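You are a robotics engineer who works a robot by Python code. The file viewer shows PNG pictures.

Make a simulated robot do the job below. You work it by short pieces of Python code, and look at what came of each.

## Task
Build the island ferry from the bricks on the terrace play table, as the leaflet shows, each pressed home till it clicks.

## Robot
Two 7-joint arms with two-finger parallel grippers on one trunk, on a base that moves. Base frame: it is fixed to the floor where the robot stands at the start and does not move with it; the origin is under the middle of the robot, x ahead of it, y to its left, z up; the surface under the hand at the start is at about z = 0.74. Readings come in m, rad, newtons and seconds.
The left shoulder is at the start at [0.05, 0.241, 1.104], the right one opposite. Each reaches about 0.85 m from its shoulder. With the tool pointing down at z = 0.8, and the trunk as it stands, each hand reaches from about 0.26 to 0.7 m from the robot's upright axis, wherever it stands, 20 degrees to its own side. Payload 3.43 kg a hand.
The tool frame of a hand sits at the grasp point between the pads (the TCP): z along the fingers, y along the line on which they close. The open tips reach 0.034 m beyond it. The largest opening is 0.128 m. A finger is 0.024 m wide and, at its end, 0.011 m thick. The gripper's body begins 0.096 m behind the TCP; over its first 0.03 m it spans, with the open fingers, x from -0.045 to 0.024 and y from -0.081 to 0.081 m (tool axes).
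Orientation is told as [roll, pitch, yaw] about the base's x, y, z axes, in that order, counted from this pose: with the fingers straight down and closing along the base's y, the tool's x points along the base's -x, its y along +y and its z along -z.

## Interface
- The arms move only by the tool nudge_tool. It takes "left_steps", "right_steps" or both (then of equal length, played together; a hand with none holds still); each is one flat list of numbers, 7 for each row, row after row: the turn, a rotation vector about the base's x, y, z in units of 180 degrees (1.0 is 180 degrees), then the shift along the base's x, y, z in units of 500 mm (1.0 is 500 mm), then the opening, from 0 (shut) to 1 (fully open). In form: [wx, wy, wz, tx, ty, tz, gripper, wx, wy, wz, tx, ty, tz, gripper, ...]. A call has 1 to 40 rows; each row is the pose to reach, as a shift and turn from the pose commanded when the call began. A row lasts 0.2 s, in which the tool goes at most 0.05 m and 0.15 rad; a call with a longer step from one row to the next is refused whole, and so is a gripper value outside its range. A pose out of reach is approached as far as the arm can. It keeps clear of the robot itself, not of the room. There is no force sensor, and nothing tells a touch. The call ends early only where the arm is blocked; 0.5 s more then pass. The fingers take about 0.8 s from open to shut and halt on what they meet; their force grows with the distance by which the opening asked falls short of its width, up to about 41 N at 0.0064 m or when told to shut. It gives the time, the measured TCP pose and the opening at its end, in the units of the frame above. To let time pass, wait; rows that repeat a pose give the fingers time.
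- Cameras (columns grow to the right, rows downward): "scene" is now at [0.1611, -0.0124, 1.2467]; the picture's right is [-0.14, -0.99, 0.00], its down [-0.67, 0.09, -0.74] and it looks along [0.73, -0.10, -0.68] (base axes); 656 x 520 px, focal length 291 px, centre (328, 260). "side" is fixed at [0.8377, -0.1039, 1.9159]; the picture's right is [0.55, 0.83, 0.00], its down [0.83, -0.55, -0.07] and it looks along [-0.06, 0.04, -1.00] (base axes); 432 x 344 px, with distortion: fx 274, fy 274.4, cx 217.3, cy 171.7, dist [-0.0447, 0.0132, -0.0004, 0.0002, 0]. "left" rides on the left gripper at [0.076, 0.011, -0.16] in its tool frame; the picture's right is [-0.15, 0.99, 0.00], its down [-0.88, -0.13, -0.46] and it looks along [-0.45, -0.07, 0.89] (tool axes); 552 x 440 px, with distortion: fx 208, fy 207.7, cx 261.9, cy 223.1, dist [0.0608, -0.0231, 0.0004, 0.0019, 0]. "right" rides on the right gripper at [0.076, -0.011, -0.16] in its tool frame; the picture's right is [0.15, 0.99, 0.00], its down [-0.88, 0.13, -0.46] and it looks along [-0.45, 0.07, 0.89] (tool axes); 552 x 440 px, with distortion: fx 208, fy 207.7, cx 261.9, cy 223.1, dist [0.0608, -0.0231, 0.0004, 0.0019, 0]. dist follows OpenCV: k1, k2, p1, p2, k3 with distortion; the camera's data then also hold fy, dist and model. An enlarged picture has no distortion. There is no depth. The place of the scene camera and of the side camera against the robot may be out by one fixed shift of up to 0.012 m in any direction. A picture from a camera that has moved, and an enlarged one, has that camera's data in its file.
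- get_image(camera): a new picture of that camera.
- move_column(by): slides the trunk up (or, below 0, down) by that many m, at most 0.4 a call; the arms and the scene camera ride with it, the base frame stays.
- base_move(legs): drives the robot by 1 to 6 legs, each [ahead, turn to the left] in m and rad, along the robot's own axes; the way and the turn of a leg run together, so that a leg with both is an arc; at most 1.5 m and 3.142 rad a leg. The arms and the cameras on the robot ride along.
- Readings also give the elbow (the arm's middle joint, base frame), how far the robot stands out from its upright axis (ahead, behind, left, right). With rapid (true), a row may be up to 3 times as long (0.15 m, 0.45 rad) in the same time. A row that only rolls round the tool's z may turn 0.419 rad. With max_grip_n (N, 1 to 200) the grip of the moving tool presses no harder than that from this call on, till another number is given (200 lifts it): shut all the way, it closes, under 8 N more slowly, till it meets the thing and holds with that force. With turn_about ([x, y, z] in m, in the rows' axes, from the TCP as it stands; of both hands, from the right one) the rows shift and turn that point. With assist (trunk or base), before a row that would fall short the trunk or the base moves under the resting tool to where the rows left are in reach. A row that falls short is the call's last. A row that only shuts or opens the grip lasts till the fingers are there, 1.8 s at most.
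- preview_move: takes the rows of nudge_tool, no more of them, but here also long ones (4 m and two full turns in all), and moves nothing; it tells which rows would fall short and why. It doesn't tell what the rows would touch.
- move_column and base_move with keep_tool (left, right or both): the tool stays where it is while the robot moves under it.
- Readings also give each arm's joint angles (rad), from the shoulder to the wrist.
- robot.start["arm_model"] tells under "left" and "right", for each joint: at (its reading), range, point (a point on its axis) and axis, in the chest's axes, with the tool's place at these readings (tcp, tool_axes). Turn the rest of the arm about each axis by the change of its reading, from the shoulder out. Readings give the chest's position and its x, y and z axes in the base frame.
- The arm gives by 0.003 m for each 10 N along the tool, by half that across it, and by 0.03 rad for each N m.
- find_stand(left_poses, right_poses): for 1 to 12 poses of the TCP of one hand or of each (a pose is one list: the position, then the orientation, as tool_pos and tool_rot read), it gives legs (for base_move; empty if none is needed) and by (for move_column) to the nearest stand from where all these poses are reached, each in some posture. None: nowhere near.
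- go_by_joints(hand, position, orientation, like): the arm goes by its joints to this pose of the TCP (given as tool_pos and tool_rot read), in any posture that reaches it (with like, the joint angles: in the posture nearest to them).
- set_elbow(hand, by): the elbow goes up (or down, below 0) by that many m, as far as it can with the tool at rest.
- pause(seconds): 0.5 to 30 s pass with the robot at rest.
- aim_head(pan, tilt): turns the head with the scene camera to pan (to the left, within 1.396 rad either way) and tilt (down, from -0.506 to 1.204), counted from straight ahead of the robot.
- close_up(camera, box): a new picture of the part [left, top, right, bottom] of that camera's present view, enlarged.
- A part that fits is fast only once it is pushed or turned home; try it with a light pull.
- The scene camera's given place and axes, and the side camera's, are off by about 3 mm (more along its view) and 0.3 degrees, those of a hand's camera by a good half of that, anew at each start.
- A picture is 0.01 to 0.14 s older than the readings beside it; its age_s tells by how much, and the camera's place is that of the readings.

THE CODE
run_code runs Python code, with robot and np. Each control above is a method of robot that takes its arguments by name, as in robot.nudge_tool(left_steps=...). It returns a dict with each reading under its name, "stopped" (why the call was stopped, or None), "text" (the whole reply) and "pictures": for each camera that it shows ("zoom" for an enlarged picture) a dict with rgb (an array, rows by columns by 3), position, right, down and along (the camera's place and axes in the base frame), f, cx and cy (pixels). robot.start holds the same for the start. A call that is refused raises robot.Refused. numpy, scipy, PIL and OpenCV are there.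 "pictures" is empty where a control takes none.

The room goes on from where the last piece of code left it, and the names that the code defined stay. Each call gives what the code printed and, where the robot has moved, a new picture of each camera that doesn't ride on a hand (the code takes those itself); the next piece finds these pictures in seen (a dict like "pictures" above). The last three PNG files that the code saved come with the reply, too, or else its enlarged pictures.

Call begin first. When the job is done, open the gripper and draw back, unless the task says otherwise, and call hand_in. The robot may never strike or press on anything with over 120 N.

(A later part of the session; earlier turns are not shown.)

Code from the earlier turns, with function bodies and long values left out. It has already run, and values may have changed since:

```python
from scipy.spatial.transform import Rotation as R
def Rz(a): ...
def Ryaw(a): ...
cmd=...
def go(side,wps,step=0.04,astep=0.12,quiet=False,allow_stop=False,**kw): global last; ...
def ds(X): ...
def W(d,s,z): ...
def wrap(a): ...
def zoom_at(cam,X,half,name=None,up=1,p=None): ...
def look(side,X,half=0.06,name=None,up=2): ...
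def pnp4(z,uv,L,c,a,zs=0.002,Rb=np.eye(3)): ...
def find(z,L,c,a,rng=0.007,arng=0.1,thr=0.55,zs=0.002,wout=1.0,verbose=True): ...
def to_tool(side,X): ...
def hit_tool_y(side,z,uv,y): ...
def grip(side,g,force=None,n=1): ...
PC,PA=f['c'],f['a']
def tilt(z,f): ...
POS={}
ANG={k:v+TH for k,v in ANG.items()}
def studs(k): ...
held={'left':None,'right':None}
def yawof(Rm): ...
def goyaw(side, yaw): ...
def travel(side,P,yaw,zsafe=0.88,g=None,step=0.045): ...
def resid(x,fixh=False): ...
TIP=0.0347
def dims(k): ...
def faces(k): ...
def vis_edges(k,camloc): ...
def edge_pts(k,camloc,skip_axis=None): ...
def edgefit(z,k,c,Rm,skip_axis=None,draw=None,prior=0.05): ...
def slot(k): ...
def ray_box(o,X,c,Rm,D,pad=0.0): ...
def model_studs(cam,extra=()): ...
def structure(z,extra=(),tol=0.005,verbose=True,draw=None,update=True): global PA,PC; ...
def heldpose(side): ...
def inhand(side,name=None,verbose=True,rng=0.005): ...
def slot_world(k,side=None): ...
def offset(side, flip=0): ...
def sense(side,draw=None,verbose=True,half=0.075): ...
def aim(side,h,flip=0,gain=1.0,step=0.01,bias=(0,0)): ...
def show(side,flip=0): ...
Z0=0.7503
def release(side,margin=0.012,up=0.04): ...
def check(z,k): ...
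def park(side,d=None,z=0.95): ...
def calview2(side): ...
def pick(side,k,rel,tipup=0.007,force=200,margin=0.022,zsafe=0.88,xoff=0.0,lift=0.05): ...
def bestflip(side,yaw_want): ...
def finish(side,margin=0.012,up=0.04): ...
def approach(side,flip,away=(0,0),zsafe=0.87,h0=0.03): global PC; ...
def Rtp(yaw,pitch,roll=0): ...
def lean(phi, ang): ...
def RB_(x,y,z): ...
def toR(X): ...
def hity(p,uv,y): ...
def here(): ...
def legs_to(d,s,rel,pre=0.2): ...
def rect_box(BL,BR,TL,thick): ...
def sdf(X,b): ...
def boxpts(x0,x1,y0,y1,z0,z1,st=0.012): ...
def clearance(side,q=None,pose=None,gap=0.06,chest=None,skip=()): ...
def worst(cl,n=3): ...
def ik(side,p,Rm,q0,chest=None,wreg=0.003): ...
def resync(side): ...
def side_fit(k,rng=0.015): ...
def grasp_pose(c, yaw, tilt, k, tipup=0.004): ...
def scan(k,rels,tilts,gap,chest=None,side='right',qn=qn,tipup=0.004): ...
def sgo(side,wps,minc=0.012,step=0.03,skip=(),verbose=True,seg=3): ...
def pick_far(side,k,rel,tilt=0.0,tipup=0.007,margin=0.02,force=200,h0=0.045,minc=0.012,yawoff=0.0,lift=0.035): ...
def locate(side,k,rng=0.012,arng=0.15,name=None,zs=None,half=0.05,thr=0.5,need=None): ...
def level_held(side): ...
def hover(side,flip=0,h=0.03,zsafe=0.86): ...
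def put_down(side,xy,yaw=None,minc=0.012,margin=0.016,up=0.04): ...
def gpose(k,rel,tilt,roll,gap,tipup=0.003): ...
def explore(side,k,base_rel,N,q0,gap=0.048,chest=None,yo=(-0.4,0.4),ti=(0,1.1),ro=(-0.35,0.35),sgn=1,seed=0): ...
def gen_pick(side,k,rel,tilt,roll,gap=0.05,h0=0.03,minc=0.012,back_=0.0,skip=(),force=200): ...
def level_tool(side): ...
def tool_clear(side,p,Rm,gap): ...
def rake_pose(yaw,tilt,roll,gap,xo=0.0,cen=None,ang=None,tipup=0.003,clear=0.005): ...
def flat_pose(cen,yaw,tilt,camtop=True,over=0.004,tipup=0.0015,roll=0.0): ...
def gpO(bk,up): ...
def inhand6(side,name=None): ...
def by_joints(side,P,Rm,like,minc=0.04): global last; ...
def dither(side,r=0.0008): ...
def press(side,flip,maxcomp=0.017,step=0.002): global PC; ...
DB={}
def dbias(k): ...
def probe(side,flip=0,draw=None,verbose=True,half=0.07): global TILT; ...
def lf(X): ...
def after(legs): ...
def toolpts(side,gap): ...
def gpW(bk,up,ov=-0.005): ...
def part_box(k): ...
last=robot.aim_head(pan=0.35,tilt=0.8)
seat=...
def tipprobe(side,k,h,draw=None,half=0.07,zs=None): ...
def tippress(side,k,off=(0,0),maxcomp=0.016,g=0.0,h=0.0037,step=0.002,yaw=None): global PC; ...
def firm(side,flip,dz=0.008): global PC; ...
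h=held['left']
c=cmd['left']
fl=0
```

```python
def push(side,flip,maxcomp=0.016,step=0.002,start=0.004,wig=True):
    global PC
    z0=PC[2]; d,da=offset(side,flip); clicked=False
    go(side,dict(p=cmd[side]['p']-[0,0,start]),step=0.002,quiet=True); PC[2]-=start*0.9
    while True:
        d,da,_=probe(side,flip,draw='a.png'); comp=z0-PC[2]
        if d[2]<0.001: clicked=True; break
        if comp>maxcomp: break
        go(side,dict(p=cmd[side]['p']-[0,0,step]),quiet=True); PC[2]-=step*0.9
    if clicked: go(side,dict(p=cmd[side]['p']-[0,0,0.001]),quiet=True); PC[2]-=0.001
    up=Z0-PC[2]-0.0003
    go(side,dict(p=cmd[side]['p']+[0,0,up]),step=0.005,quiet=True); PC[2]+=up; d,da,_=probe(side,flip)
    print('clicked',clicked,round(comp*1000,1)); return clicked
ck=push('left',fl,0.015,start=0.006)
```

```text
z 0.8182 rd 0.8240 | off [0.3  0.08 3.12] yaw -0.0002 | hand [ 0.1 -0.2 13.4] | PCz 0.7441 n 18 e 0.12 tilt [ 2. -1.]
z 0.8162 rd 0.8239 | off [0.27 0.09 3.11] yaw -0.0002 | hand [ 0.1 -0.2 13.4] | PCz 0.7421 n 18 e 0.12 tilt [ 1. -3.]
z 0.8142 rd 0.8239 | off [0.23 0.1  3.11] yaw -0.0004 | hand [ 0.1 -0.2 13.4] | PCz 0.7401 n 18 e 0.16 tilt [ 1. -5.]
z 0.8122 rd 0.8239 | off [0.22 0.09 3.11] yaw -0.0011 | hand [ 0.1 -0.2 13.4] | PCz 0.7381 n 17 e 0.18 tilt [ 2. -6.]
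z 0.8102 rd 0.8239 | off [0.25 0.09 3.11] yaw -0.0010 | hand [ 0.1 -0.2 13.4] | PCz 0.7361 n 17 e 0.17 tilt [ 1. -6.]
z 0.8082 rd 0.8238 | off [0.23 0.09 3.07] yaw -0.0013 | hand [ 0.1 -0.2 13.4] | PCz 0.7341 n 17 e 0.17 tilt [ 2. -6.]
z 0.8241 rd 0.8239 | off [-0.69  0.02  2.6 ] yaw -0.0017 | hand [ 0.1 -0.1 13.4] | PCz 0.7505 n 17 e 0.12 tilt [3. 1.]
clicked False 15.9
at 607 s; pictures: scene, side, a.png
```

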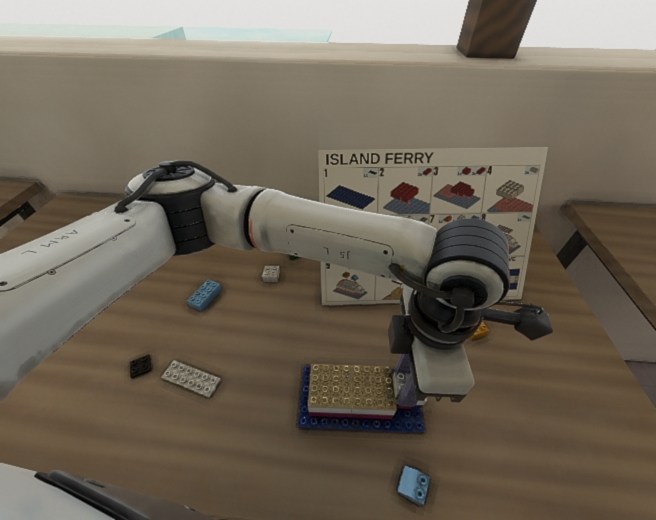

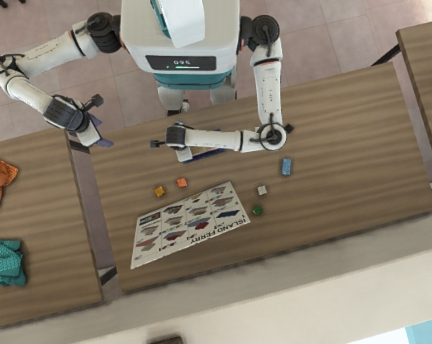

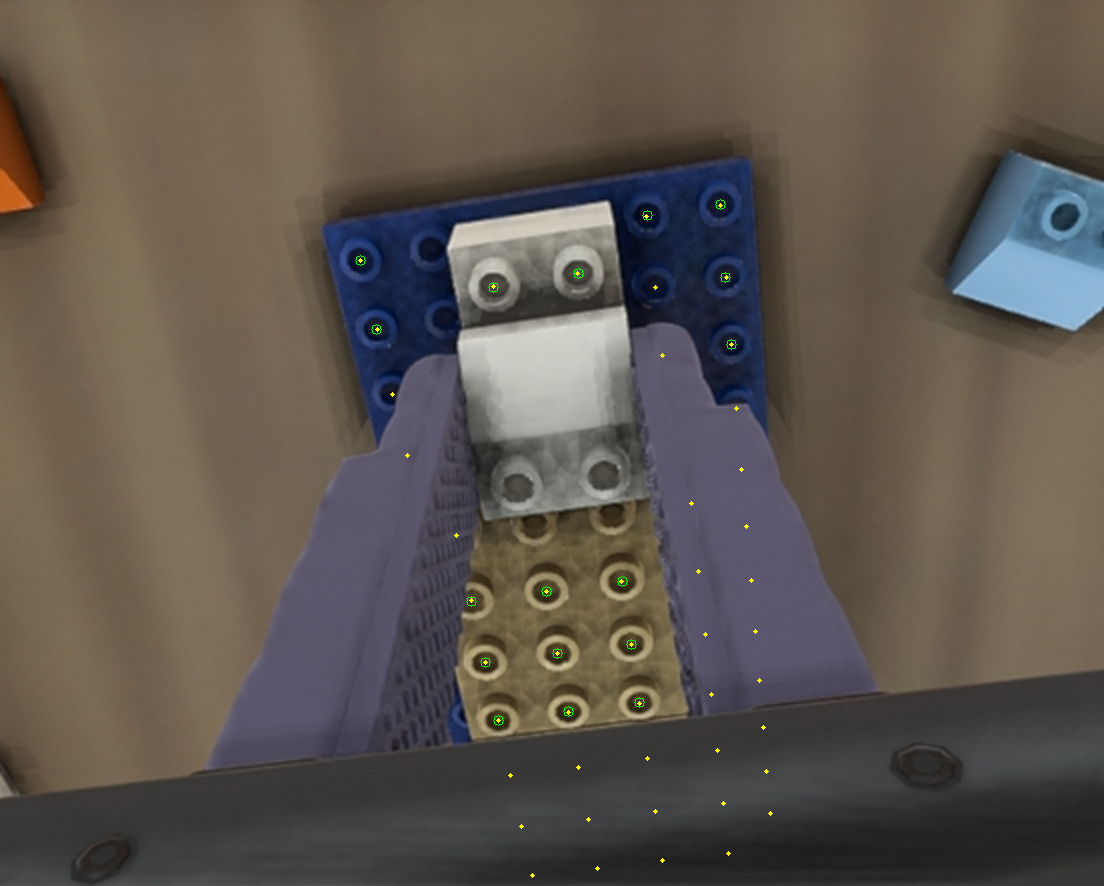

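```python
release('left',0.016,0.03); PC[2]=Z0
ps,a=slot_world('wslope'); z=look('left',ps,0.07)
structure(z,[(ps+[0,0,0.003],Rz(a),dims('wslope'))],tol=0.006,draw='a.png'); check(z,'wslope')
ps,a=slot_world('wslope'); z=look('left',ps,0.04)
ce,Re,e,fr=edgefit(z,'wslope',ps+[0,0,0.003],Rz(a),draw='b.png'); print((Rz(PA).T@(ce-ps)*1000).round(2),R.from_matrix(Rz(PA).T@Re).as_rotvec().round(3),e,fr)
go('left',dict(p=cmd['left']['p']+[0,0,0.05]))
zoom_at('scene',ps-[0,0,0.02],0.03,'c.png',2)
```

```text
struct shift mm [0.29 0.73 0.5 ] da -0.0023 n 30 / 30 / 53 e 0.13
check wslope [ 0.56 -0.19  4.51] yaw 0.0009 n 2
[ 0.66 -0.24  5.36] [ 0.008  0.022 -0.   ] 0.2905003967034572 0.6024590163934426
left t 609.2 pos [ 0.6274 -0.119   0.9048] rpy [ 0.001 -0.004  1.281] err mm [-1.1  0.9  0.7] mrad [ 4. -0. -1.] gap 0.0476 q [ 1.52  0.18 -1.43  1.82 -1.58  1.72  0.39] stop None
at 609 s; pictures: scene, side, a.png, b.png, c.png
```

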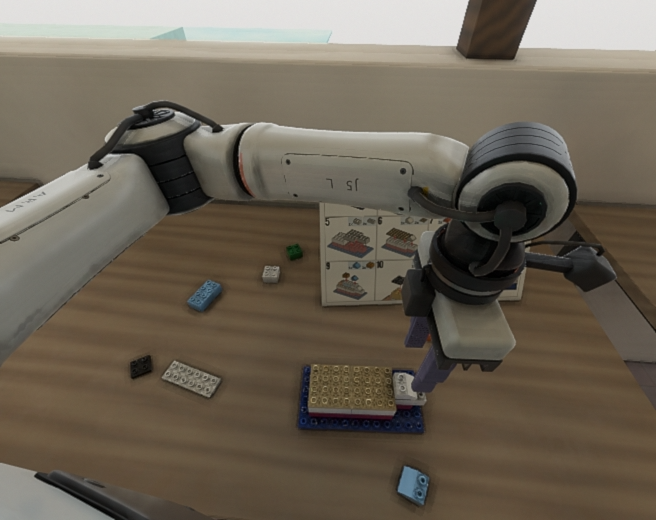

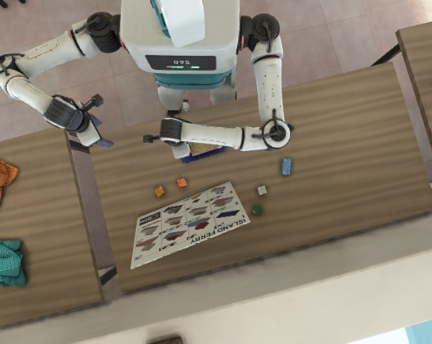

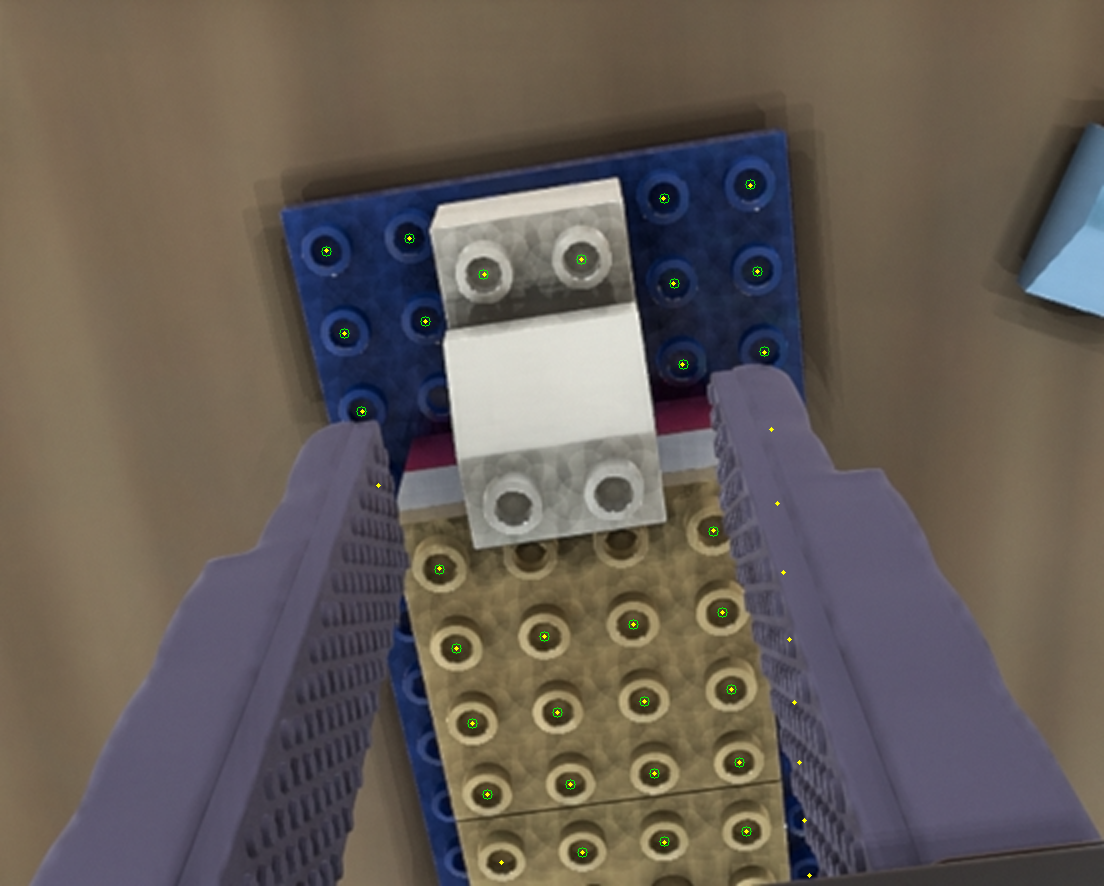

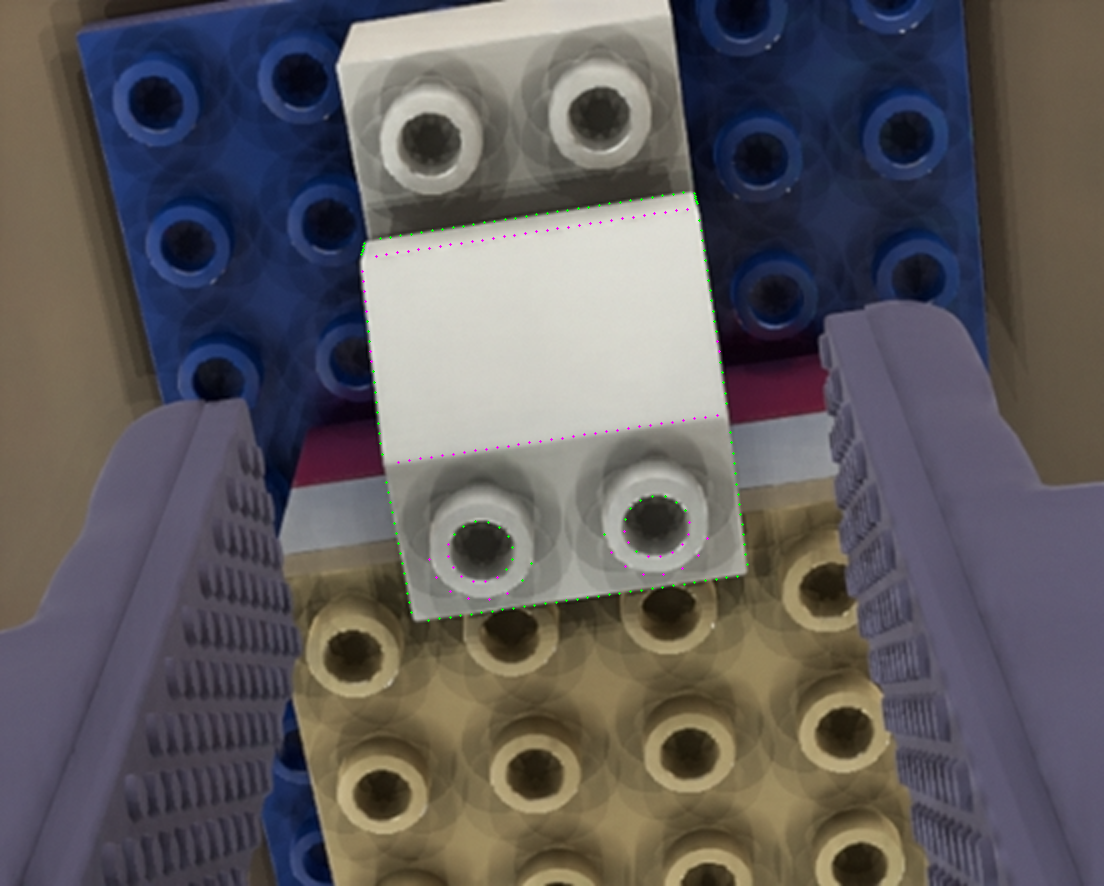

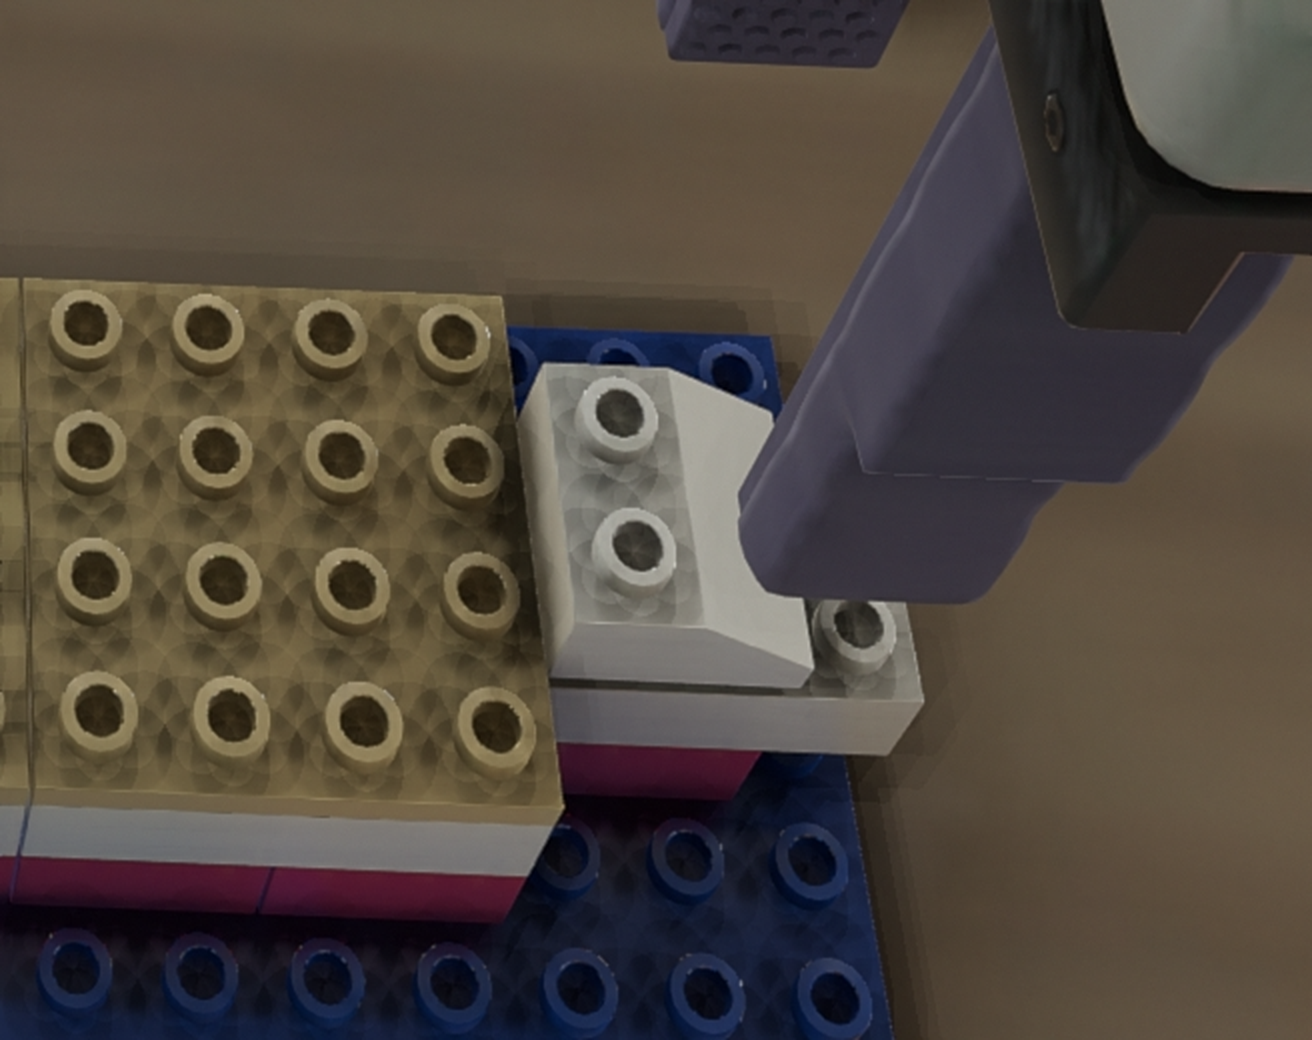

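```python
def tri(k,views,h=0.003,verbose=True):
    # place of part k against its slot from several views, each tied to the model's own studs
    A=[];B=[]
    for z in views:
        ps,a=slot_world(k)
        f=structure(z,[(ps+[0,0,h],Rz(a),dims(k))],tol=0.008,update=False,verbose=verbose)
        p0=f['c']+Rz(f['a'])@slot(k)[0]
        g=find(z,studs(k),p0+[0,0,h],f['a']+slot(k)[1],0.004,0.05,zs=0.0002,verbose=False,thr=0.45)
        if g is None: print('not seen'); continue
        m=Rz(f['a']).T@(g['c']-p0); u=Rz(f['a']).T@(g['c']+Rz(g['a'])@studs(k).mean(0)-np.array(z['position'])); u/=np.linalg.norm(u)
        if verbose: print('   at',(m*1000).round(2),'ray',u.round(2),'yaw',round(wrap(g['a']-f['a']-slot(k)[1]),4))
        Pm=np.eye(3)-np.outer(u,u); A.append(Pm); B.append(Pm@m)
    x=np.linalg.lstsq(np.vstack(A),np.concatenate(B),rcond=None)[0]; print('tri',k,(x*1000).round(2)); return x
zs_=zoom_at('scene',ps-[0,0,0.02],0.06)
zl=look('left',ps,0.07)
tri('wslope',[zs_,zl])
```

```text
struct shift mm [-4.94  3.74  5.64] da -0.0093 n 24 / 24 / 51 e 0.41
   at [0.39 0.11 3.04] ray [ 0.21  0.36 -0.91] yaw -0.001
  struct shift mm [ 0.84 -0.24 -1.38] da -0.0006 n 28 / 28 / 53 e 0.1
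   at [-0.06 -0.09  3.04] ray [-0.31  0.05 -0.95] yaw 0.0034
tri wslope [ 0.2  -0.15  3.77]
at 609 s; pictures: 1486_zoom.png, 1487_zoom.png
```

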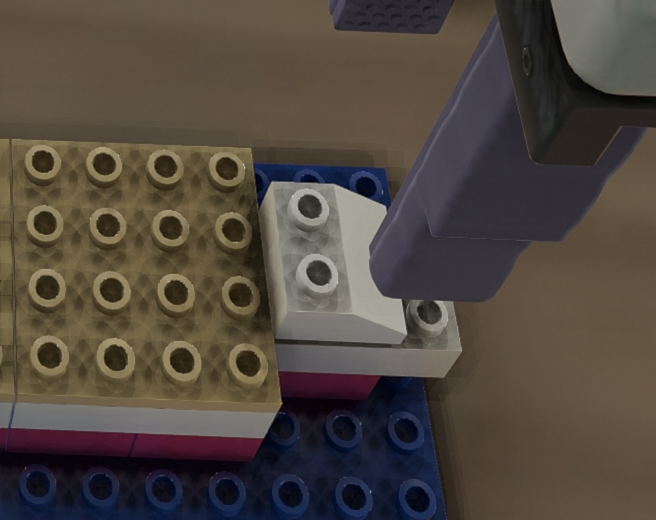

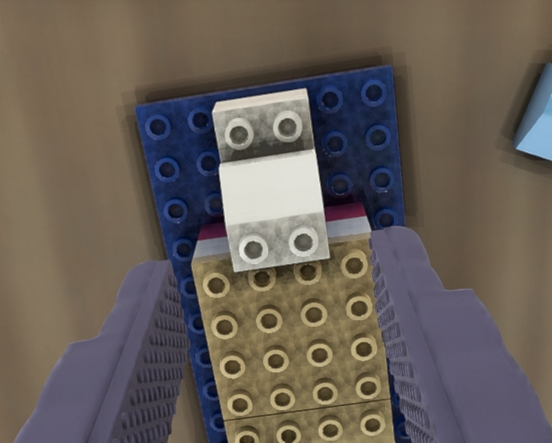

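```python
PC[2]=Z0
go('left',dict(p=slot_world('wslope')[0]+Rz(PA)@np.array([-0.006,0,0])+[0,0,TIP+0.025]),step=0.03,quiet=True)
z=look('left',ps,0.08); structure(z,[(ps+[0,0,0.003],Rz(a),dims('wslope'))],tol=0.006)
ok=tippress('left','wslope',off=(-0.006,0),maxcomp=0.012,h=0.0037,step=0.002)
grip('left',0.4); seat('left','wslope',draw='b.png',half=0.07)
```

```text
struct shift mm [ 0.24 -0.06  0.06] da 0.0002 n 32 / 32 / 53 e 0.13
z 0.8544 PCz 0.7502 tip 11.9 part not seen
z 0.8467 PCz 0.7501 tip 4.3 part not seen
z 0.8447 PCz 0.7493 tip 3.1 part not seen
z 0.8427 PCz 0.7480 tip 2.4 part not seen
z 0.8407 PCz 0.7463 tip 2.1 part not seen
z 0.8387 PCz 0.7466 tip -0.2 part not seen
comp 3.5 ok True
  struct shift mm [-0.32 -0.37  0.91] da -0.0002 n 29 / 29 / 53 e 0.13
check wslope [-0.1  -0.12  1.18] yaw -0.0026 n 2
at 616 s; pictures: scene, side, a.png, b.png
```

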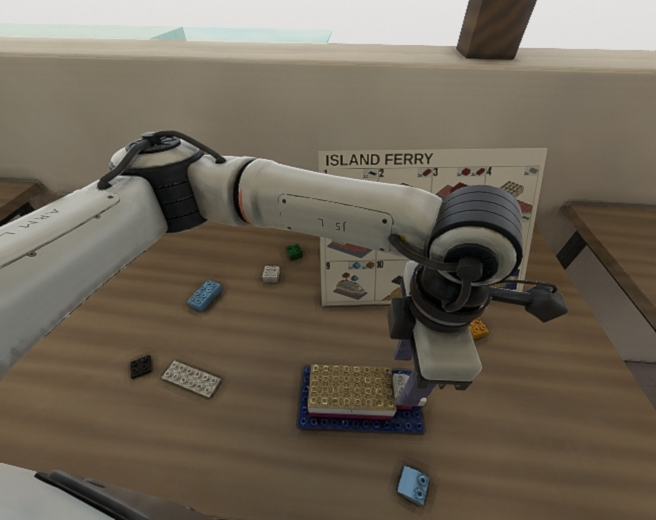

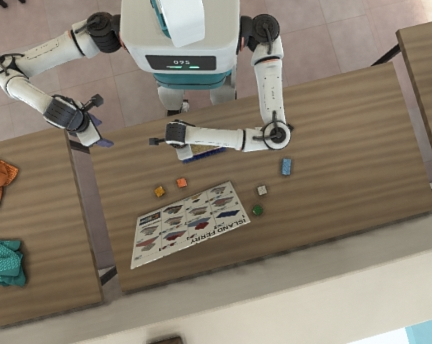

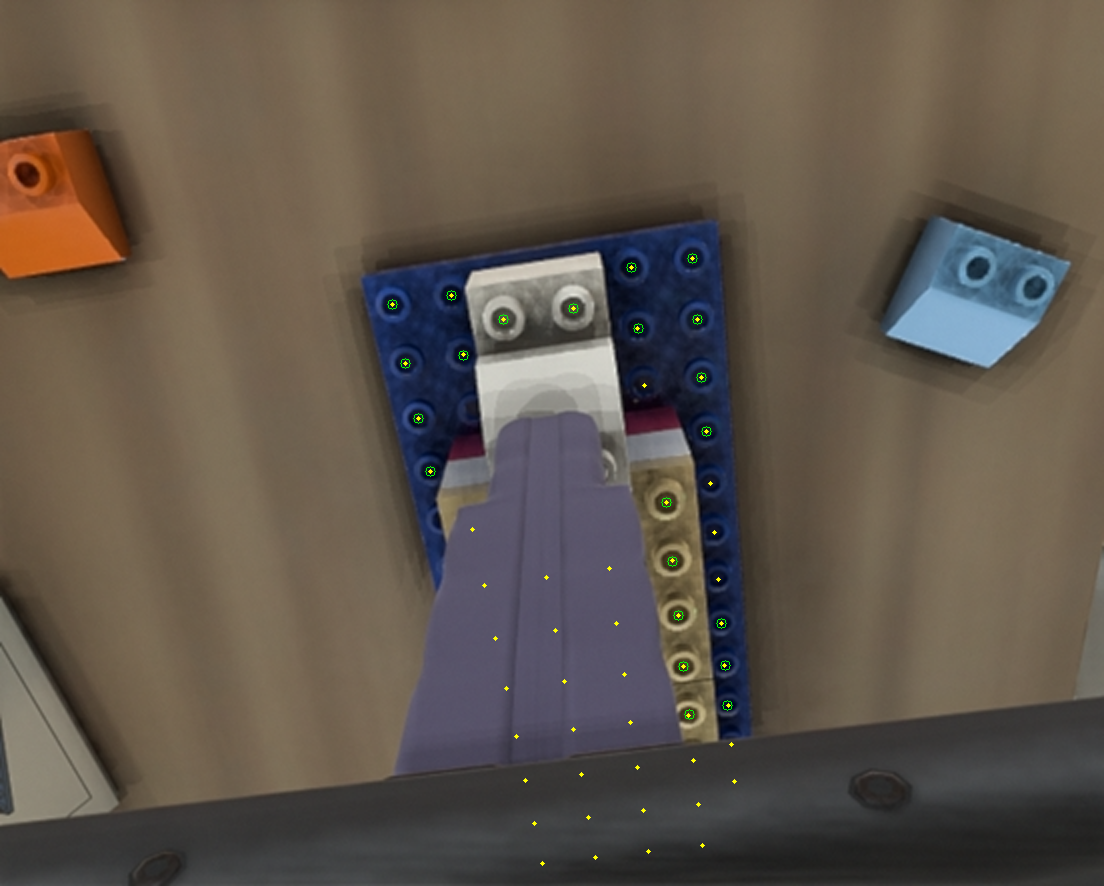

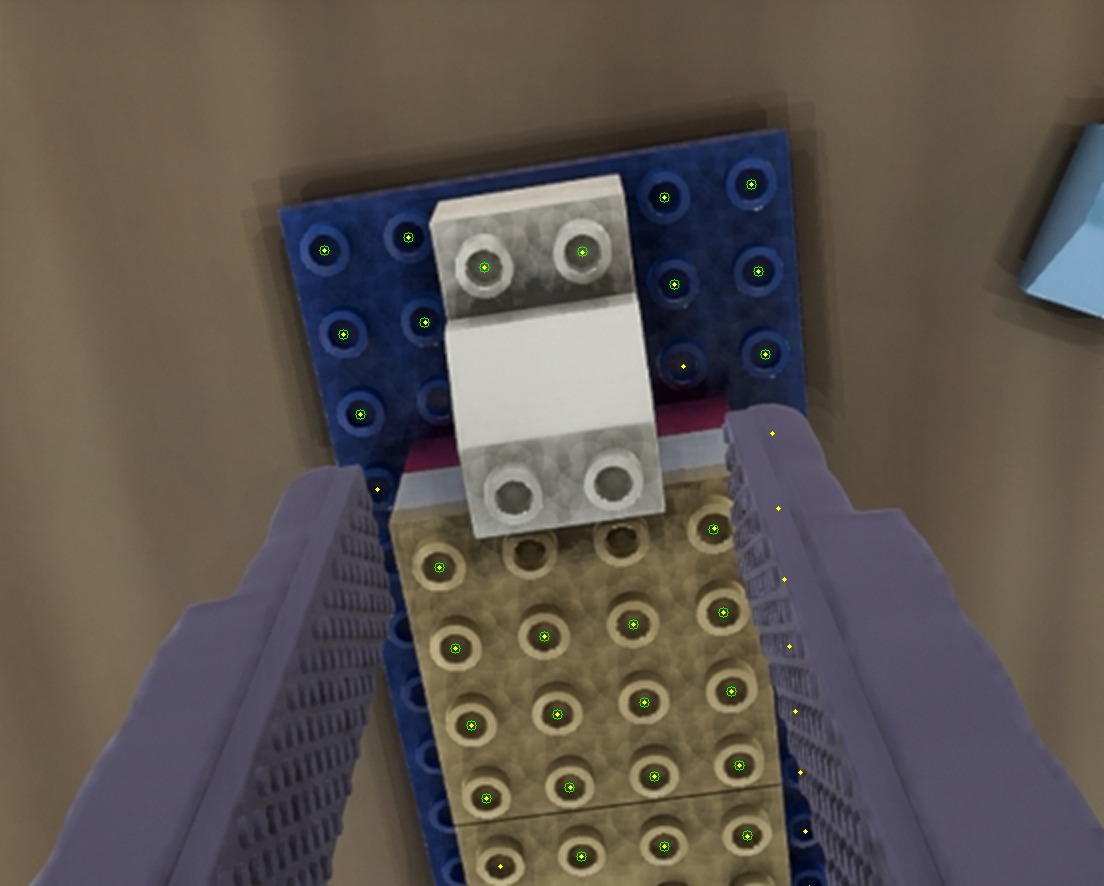

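```python
zl=look('left',ps,0.07); PC0=PC.copy(); PC[2]=Z0
c=cmd['left']; yw=ANG['lb24']+np.pi
sgo('left',[dict(p=[c['p'][0],c['p'][1],0.89]),dict(p=W(0.70,0.42,0.89),R=Ryaw(2.0)),dict(p=POS['lb24']+[0,0,0.08],R=Ryaw(yw),g=0.42)],step=0.045,seg=5)
z,f=locate('left','lb24',name='a.png',half=0.06)
zs_=zoom_at('scene',ps-[0,0,0.02],0.05,'b.png',2)
tri('wslope',[zs_,zl],h=0.0)
```

```text
left t 620.4 pos [0.9198 0.1971 0.8413] rpy [ 0.006 -0.005  2.458] err mm [-0.4  0.  -2.2] mrad [-1.  8. -0.] gap 0.0538 q [ 1.29  1.31 -1.34  1.82 -1.64  1.55  0.43] stop None
   least clearance (0.147, 'leaflet/finger') elbow [0.575 0.688 1.088] chest z 1.1102
  found [0.9212 0.1925 0.7642] ds [0.8053 0.4871] a -0.6887 n 8 / 8 rms px 0.13 minsc 0.81
  struct shift mm [-4.96  4.58  6.46] da -0.0096 n 23 / 23 / 51 e 0.42
   at [-0.3   0.07  0.  ] ray [ 0.21  0.36 -0.91] yaw 0.0001
  struct shift mm [-0.05  0.    0.72] da 0.0002 n 32 / 32 / 55 e 0.14
   at [-0.52 -0.02  0.05] ray [-0.34  0.05 -0.94] yaw -0.0011
tri wslope [-0.39 -0.06  0.37]
at 620 s; pictures: scene, side, a.png, b.png
```

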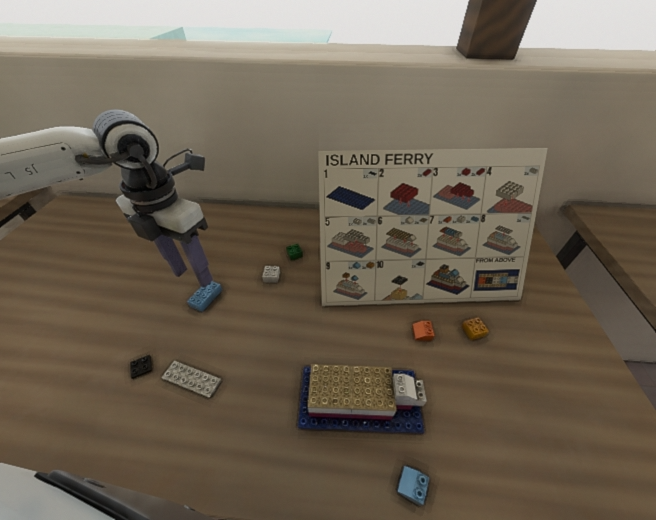

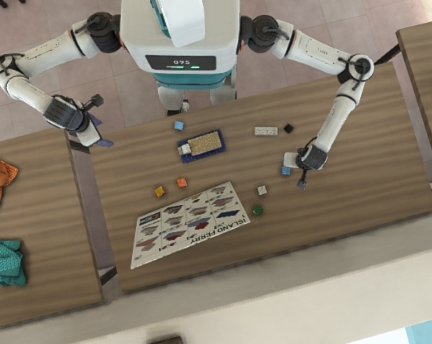

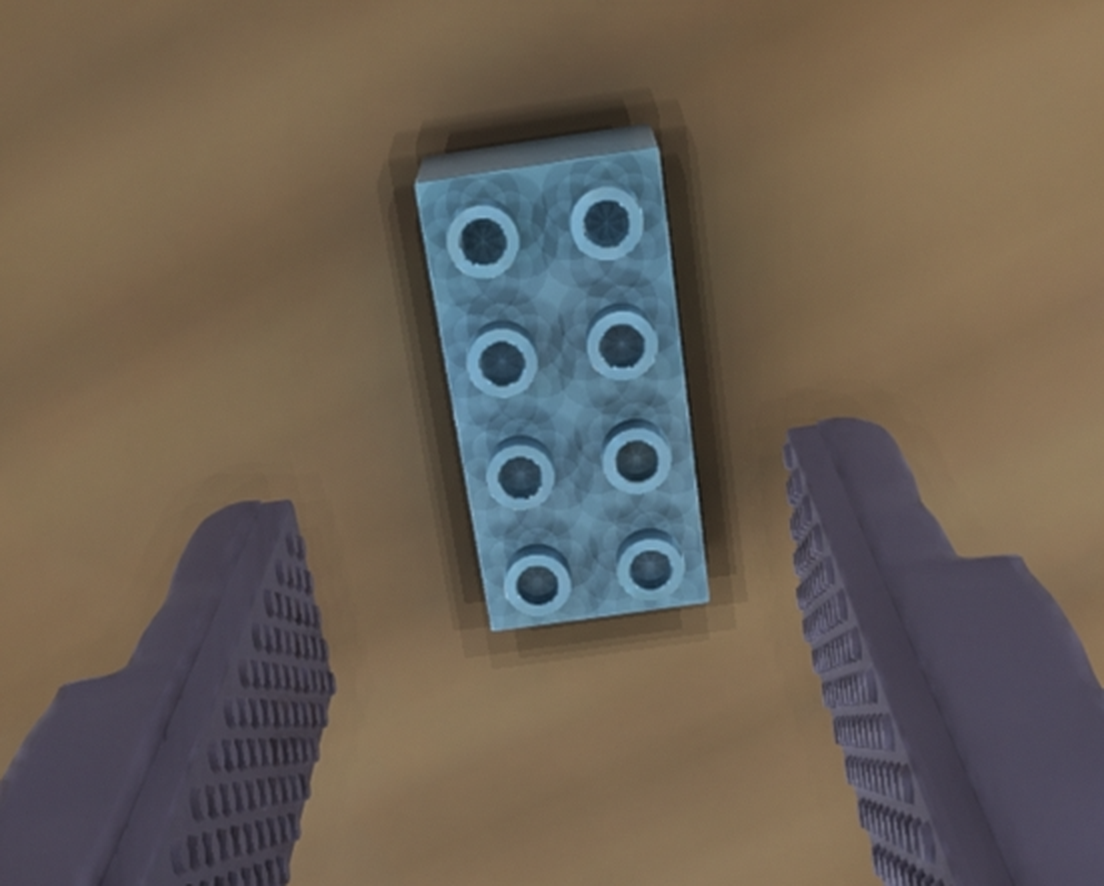

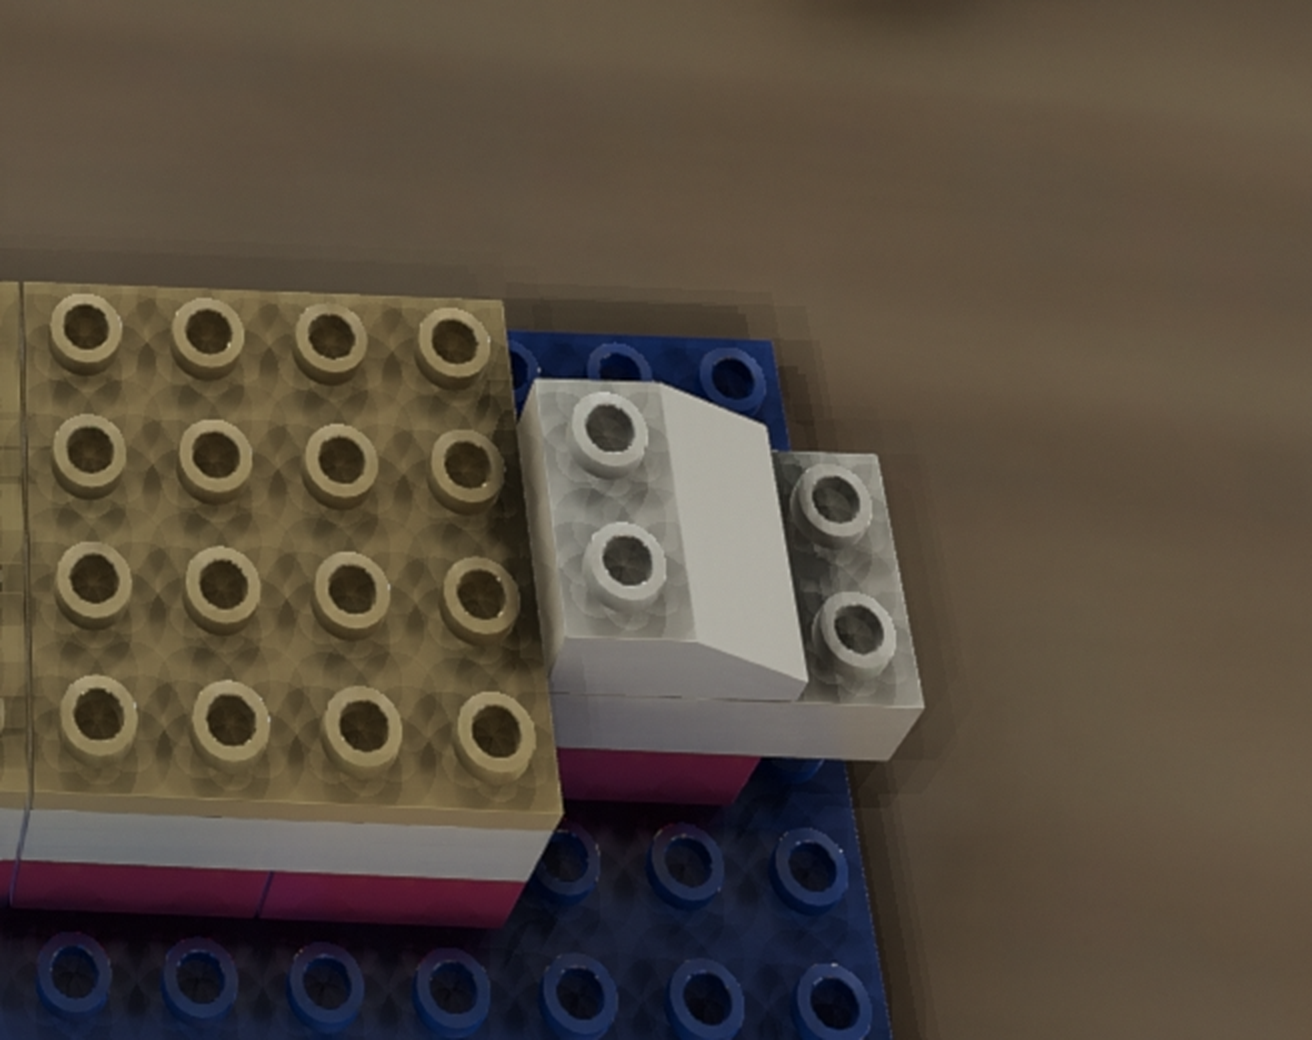

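```python
PC[2]=Z0; ps,a=slot_world('wslope')
sgo('left',[dict(p=W(0.72,0.42,0.89),R=Ryaw(2.0)),dict(p=ps+[0,0,0.12],R=Ryaw(PA+np.pi),g=0.37)],step=0.045,seg=5,verbose=False)
def tgt_ws(h): return slot_world('wslope')[0]+Rz(PA)@np.array([0.004,0,0])+[0,0,h]
go('left',dict(p=tgt_ws(0.045)),step=0.03,quiet=True); seat('left','wslope',half=0.07)
go('left',dict(p=tgt_ws(0.0145),R=Ryaw(PA+np.pi)),step=0.012,quiet=True); seat('left','wslope',half=0.07)
go('left',dict(p=tgt_ws(0.014),R=Ryaw(PA+np.pi)),quiet=True); seat('left','wslope',half=0.07)
print((Rz(PA).T@(cmd['left']['p']-slot_world('wslope')[0])*1000).round(2), wrap(yawof(cmd['left']['R'])-PA-np.pi))
def rel2(side,k,half=0.07):
    ps,a=slot_world(k); z=look(side,ps,half); s=structure(z,[(ps,Rz(a),dims(k))],tol=0.006,verbose=False,draw='a.png')
    ps,a=slot_world(k); g=find(z,studs(k),ps,a,0.004,0.05,zs=0.0001,verbose=False,thr=0.45)
    print('PCz %.4f'%PC[2],'n',s['n'],'part at seat height',(Rz(PA).T@(g['c']-ps)*1000).round(2),'tool',(Rz(PA).T@(cmd[side]['p']-ps)*1000).round(2)); return z
z1=rel2('left','wslope')
```

```text
struct shift mm [2.08 1.85 0.95] da -0.0036 n 28 / 28 / 53 e 0.16
check wslope [-0.48  0.01  0.39] yaw 0.0023 n 2
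  struct shift mm [-1.48 -0.66  0.26] da -0.004 n 18 / 18 / 52 e 0.19
check wslope [-0.94  0.1  -0.57] yaw 0.0 n 2
  struct shift mm [-0.48  0.02 -0.13] da 0.005 n 19 / 19 / 52 e 0.16
check wslope [-0.61  0.03  0.08] yaw -0.0036 n 2
[ 3.88  0.13 14.13] -0.004958529238970222
PCz 0.7514 n 19 part at seat height [-0.62  0.1  -0.  ] tool [ 3.84  0.13 14.08]
at 627 s; pictures: scene, side, a.png
```

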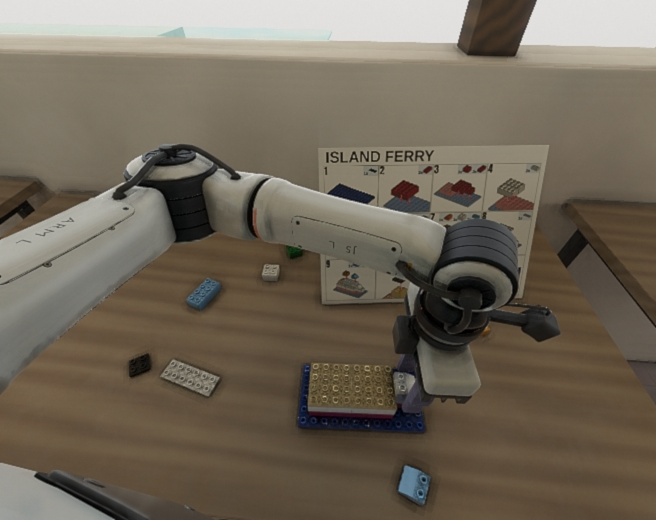

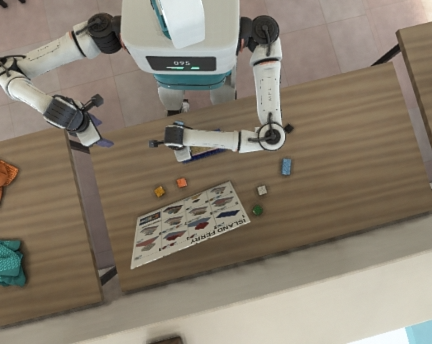

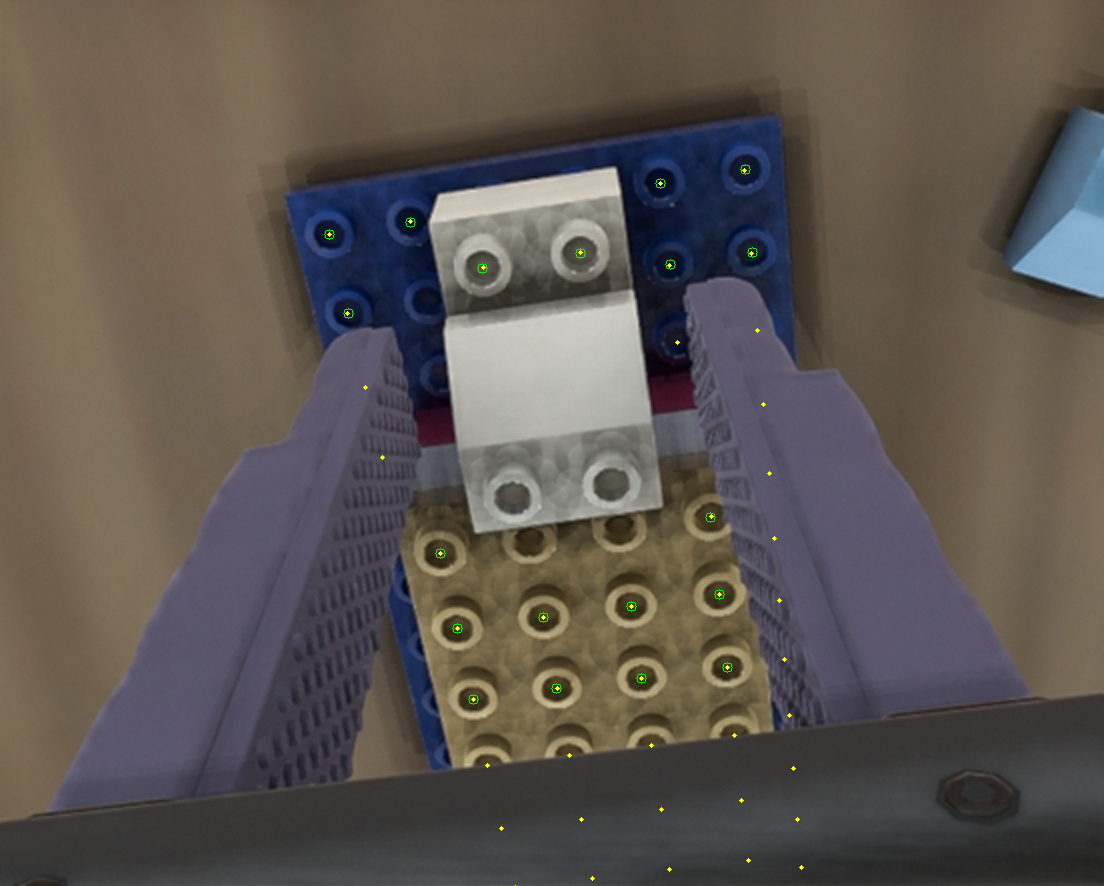

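```python
grip('left',0.0,200); print(last['left_finger_gap']); rel2('left','wslope')
for i in range(3):
    go('left',dict(p=cmd['left']['p']-[0,0,0.0035]),quiet=True); PC[2]-=0.0033; rel2('left','wslope')
go('left',dict(p=cmd['left']['p']+[0,0,0.0102]),step=0.005,quiet=True); PC[2]+=0.0102; rel2('left','wslope')
grip('left',0.37); z2=rel2('left','wslope')
```

```text
0.0306
PCz 0.7513 n 15 part at seat height [-0.7   0.02 -0.  ] tool [ 3.86 -0.05 14.17]
PCz 0.7479 n 14 part at seat height [-0.7  -0.03 -0.02] tool [ 3.84 -0.05 14.08]
PCz 0.7445 n 15 part at seat height [-0.66  0.02 -0.02] tool [ 3.83 -0.02 14.02]
PCz 0.7410 n 15 part at seat height [-0.65  0.   -0.02] tool [ 3.79 -0.06 13.97]
PCz 0.7512 n 15 part at seat height [-0.69 -0.12 -0.02] tool [ 3.81 -0.14 14.01]
PCz 0.7511 n 17 part at seat height [-0.63 -0.12 -0.01] tool [ 3.79 -0.22 14.11]
at 631 s; pictures: scene, side, a.png
```

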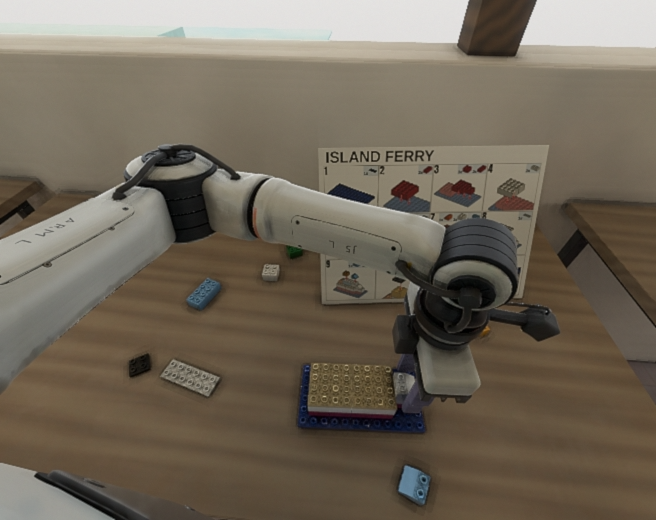

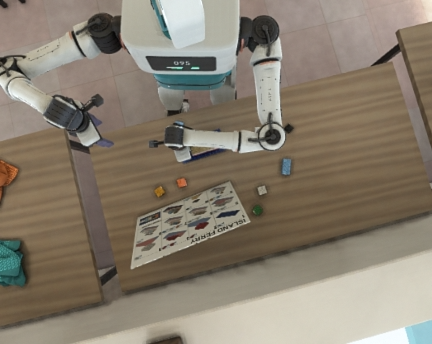

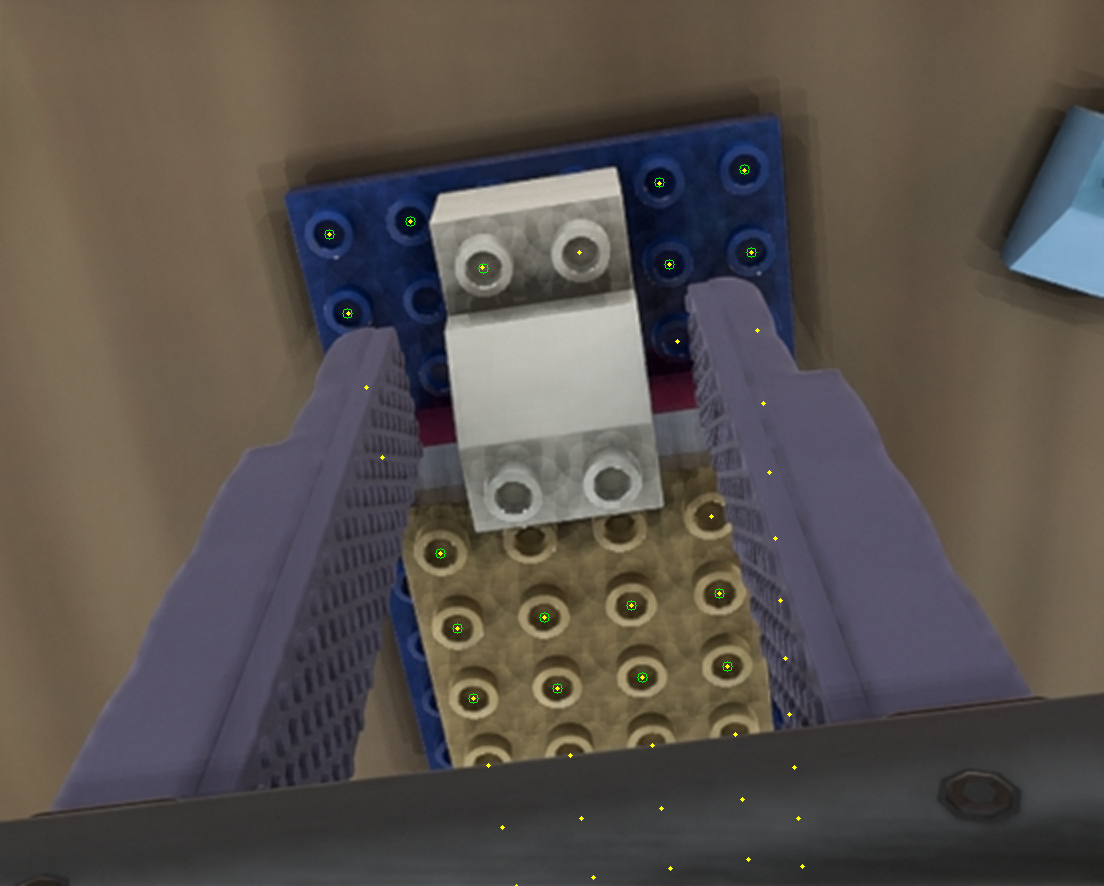

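```python
grip('left',0.0,200); rel2('left','wslope')
go('left',dict(p=cmd['left']['p']+[0,0,0.003]),step=0.001,quiet=True); PC[2]+=0.002; z=rel2('left','wslope'); print(last['left_tool_pos'])
zoom_at('scene',ps-[0,0,0.02],0.05,'b.png',2)
go('left',dict(p=cmd['left']['p']-[0,0,0.0033]),step=0.001,quiet=True); PC[2]-=0.002; z=rel2('left','wslope'); print(last['left_tool_pos'])
go('left',dict(p=cmd['left']['p']-[0,0,0.004]),step=0.002,quiet=True); go('left',dict(p=cmd['left']['p']+[0,0,0.004]),step=0.002,quiet=True)
grip('left',0.37); z2=rel2('left','wslope')
```

```text
PCz 0.7511 n 14 part at seat height [-0.68 -0.08 -0.01] tool [ 3.76 -0.15 14.12]
PCz 0.7541 n 13 part at seat height [-0.94 -0.09 -0.01] tool [ 3.45 -0.19 14.06]
[0.6254, -0.1232, 0.8243]
PCz 0.7507 n 13 part at seat height [-0.95 -0.14 -0.01] tool [ 3.54 -0.17 14.19]
[0.6249, -0.1231, 0.8227]
PCz 0.7506 n 16 part at seat height [-0.78 -0.04  0.01] tool [ 3.61 -0.06 14.28]
at 636 s; pictures: scene, side, b.png, a.png
```

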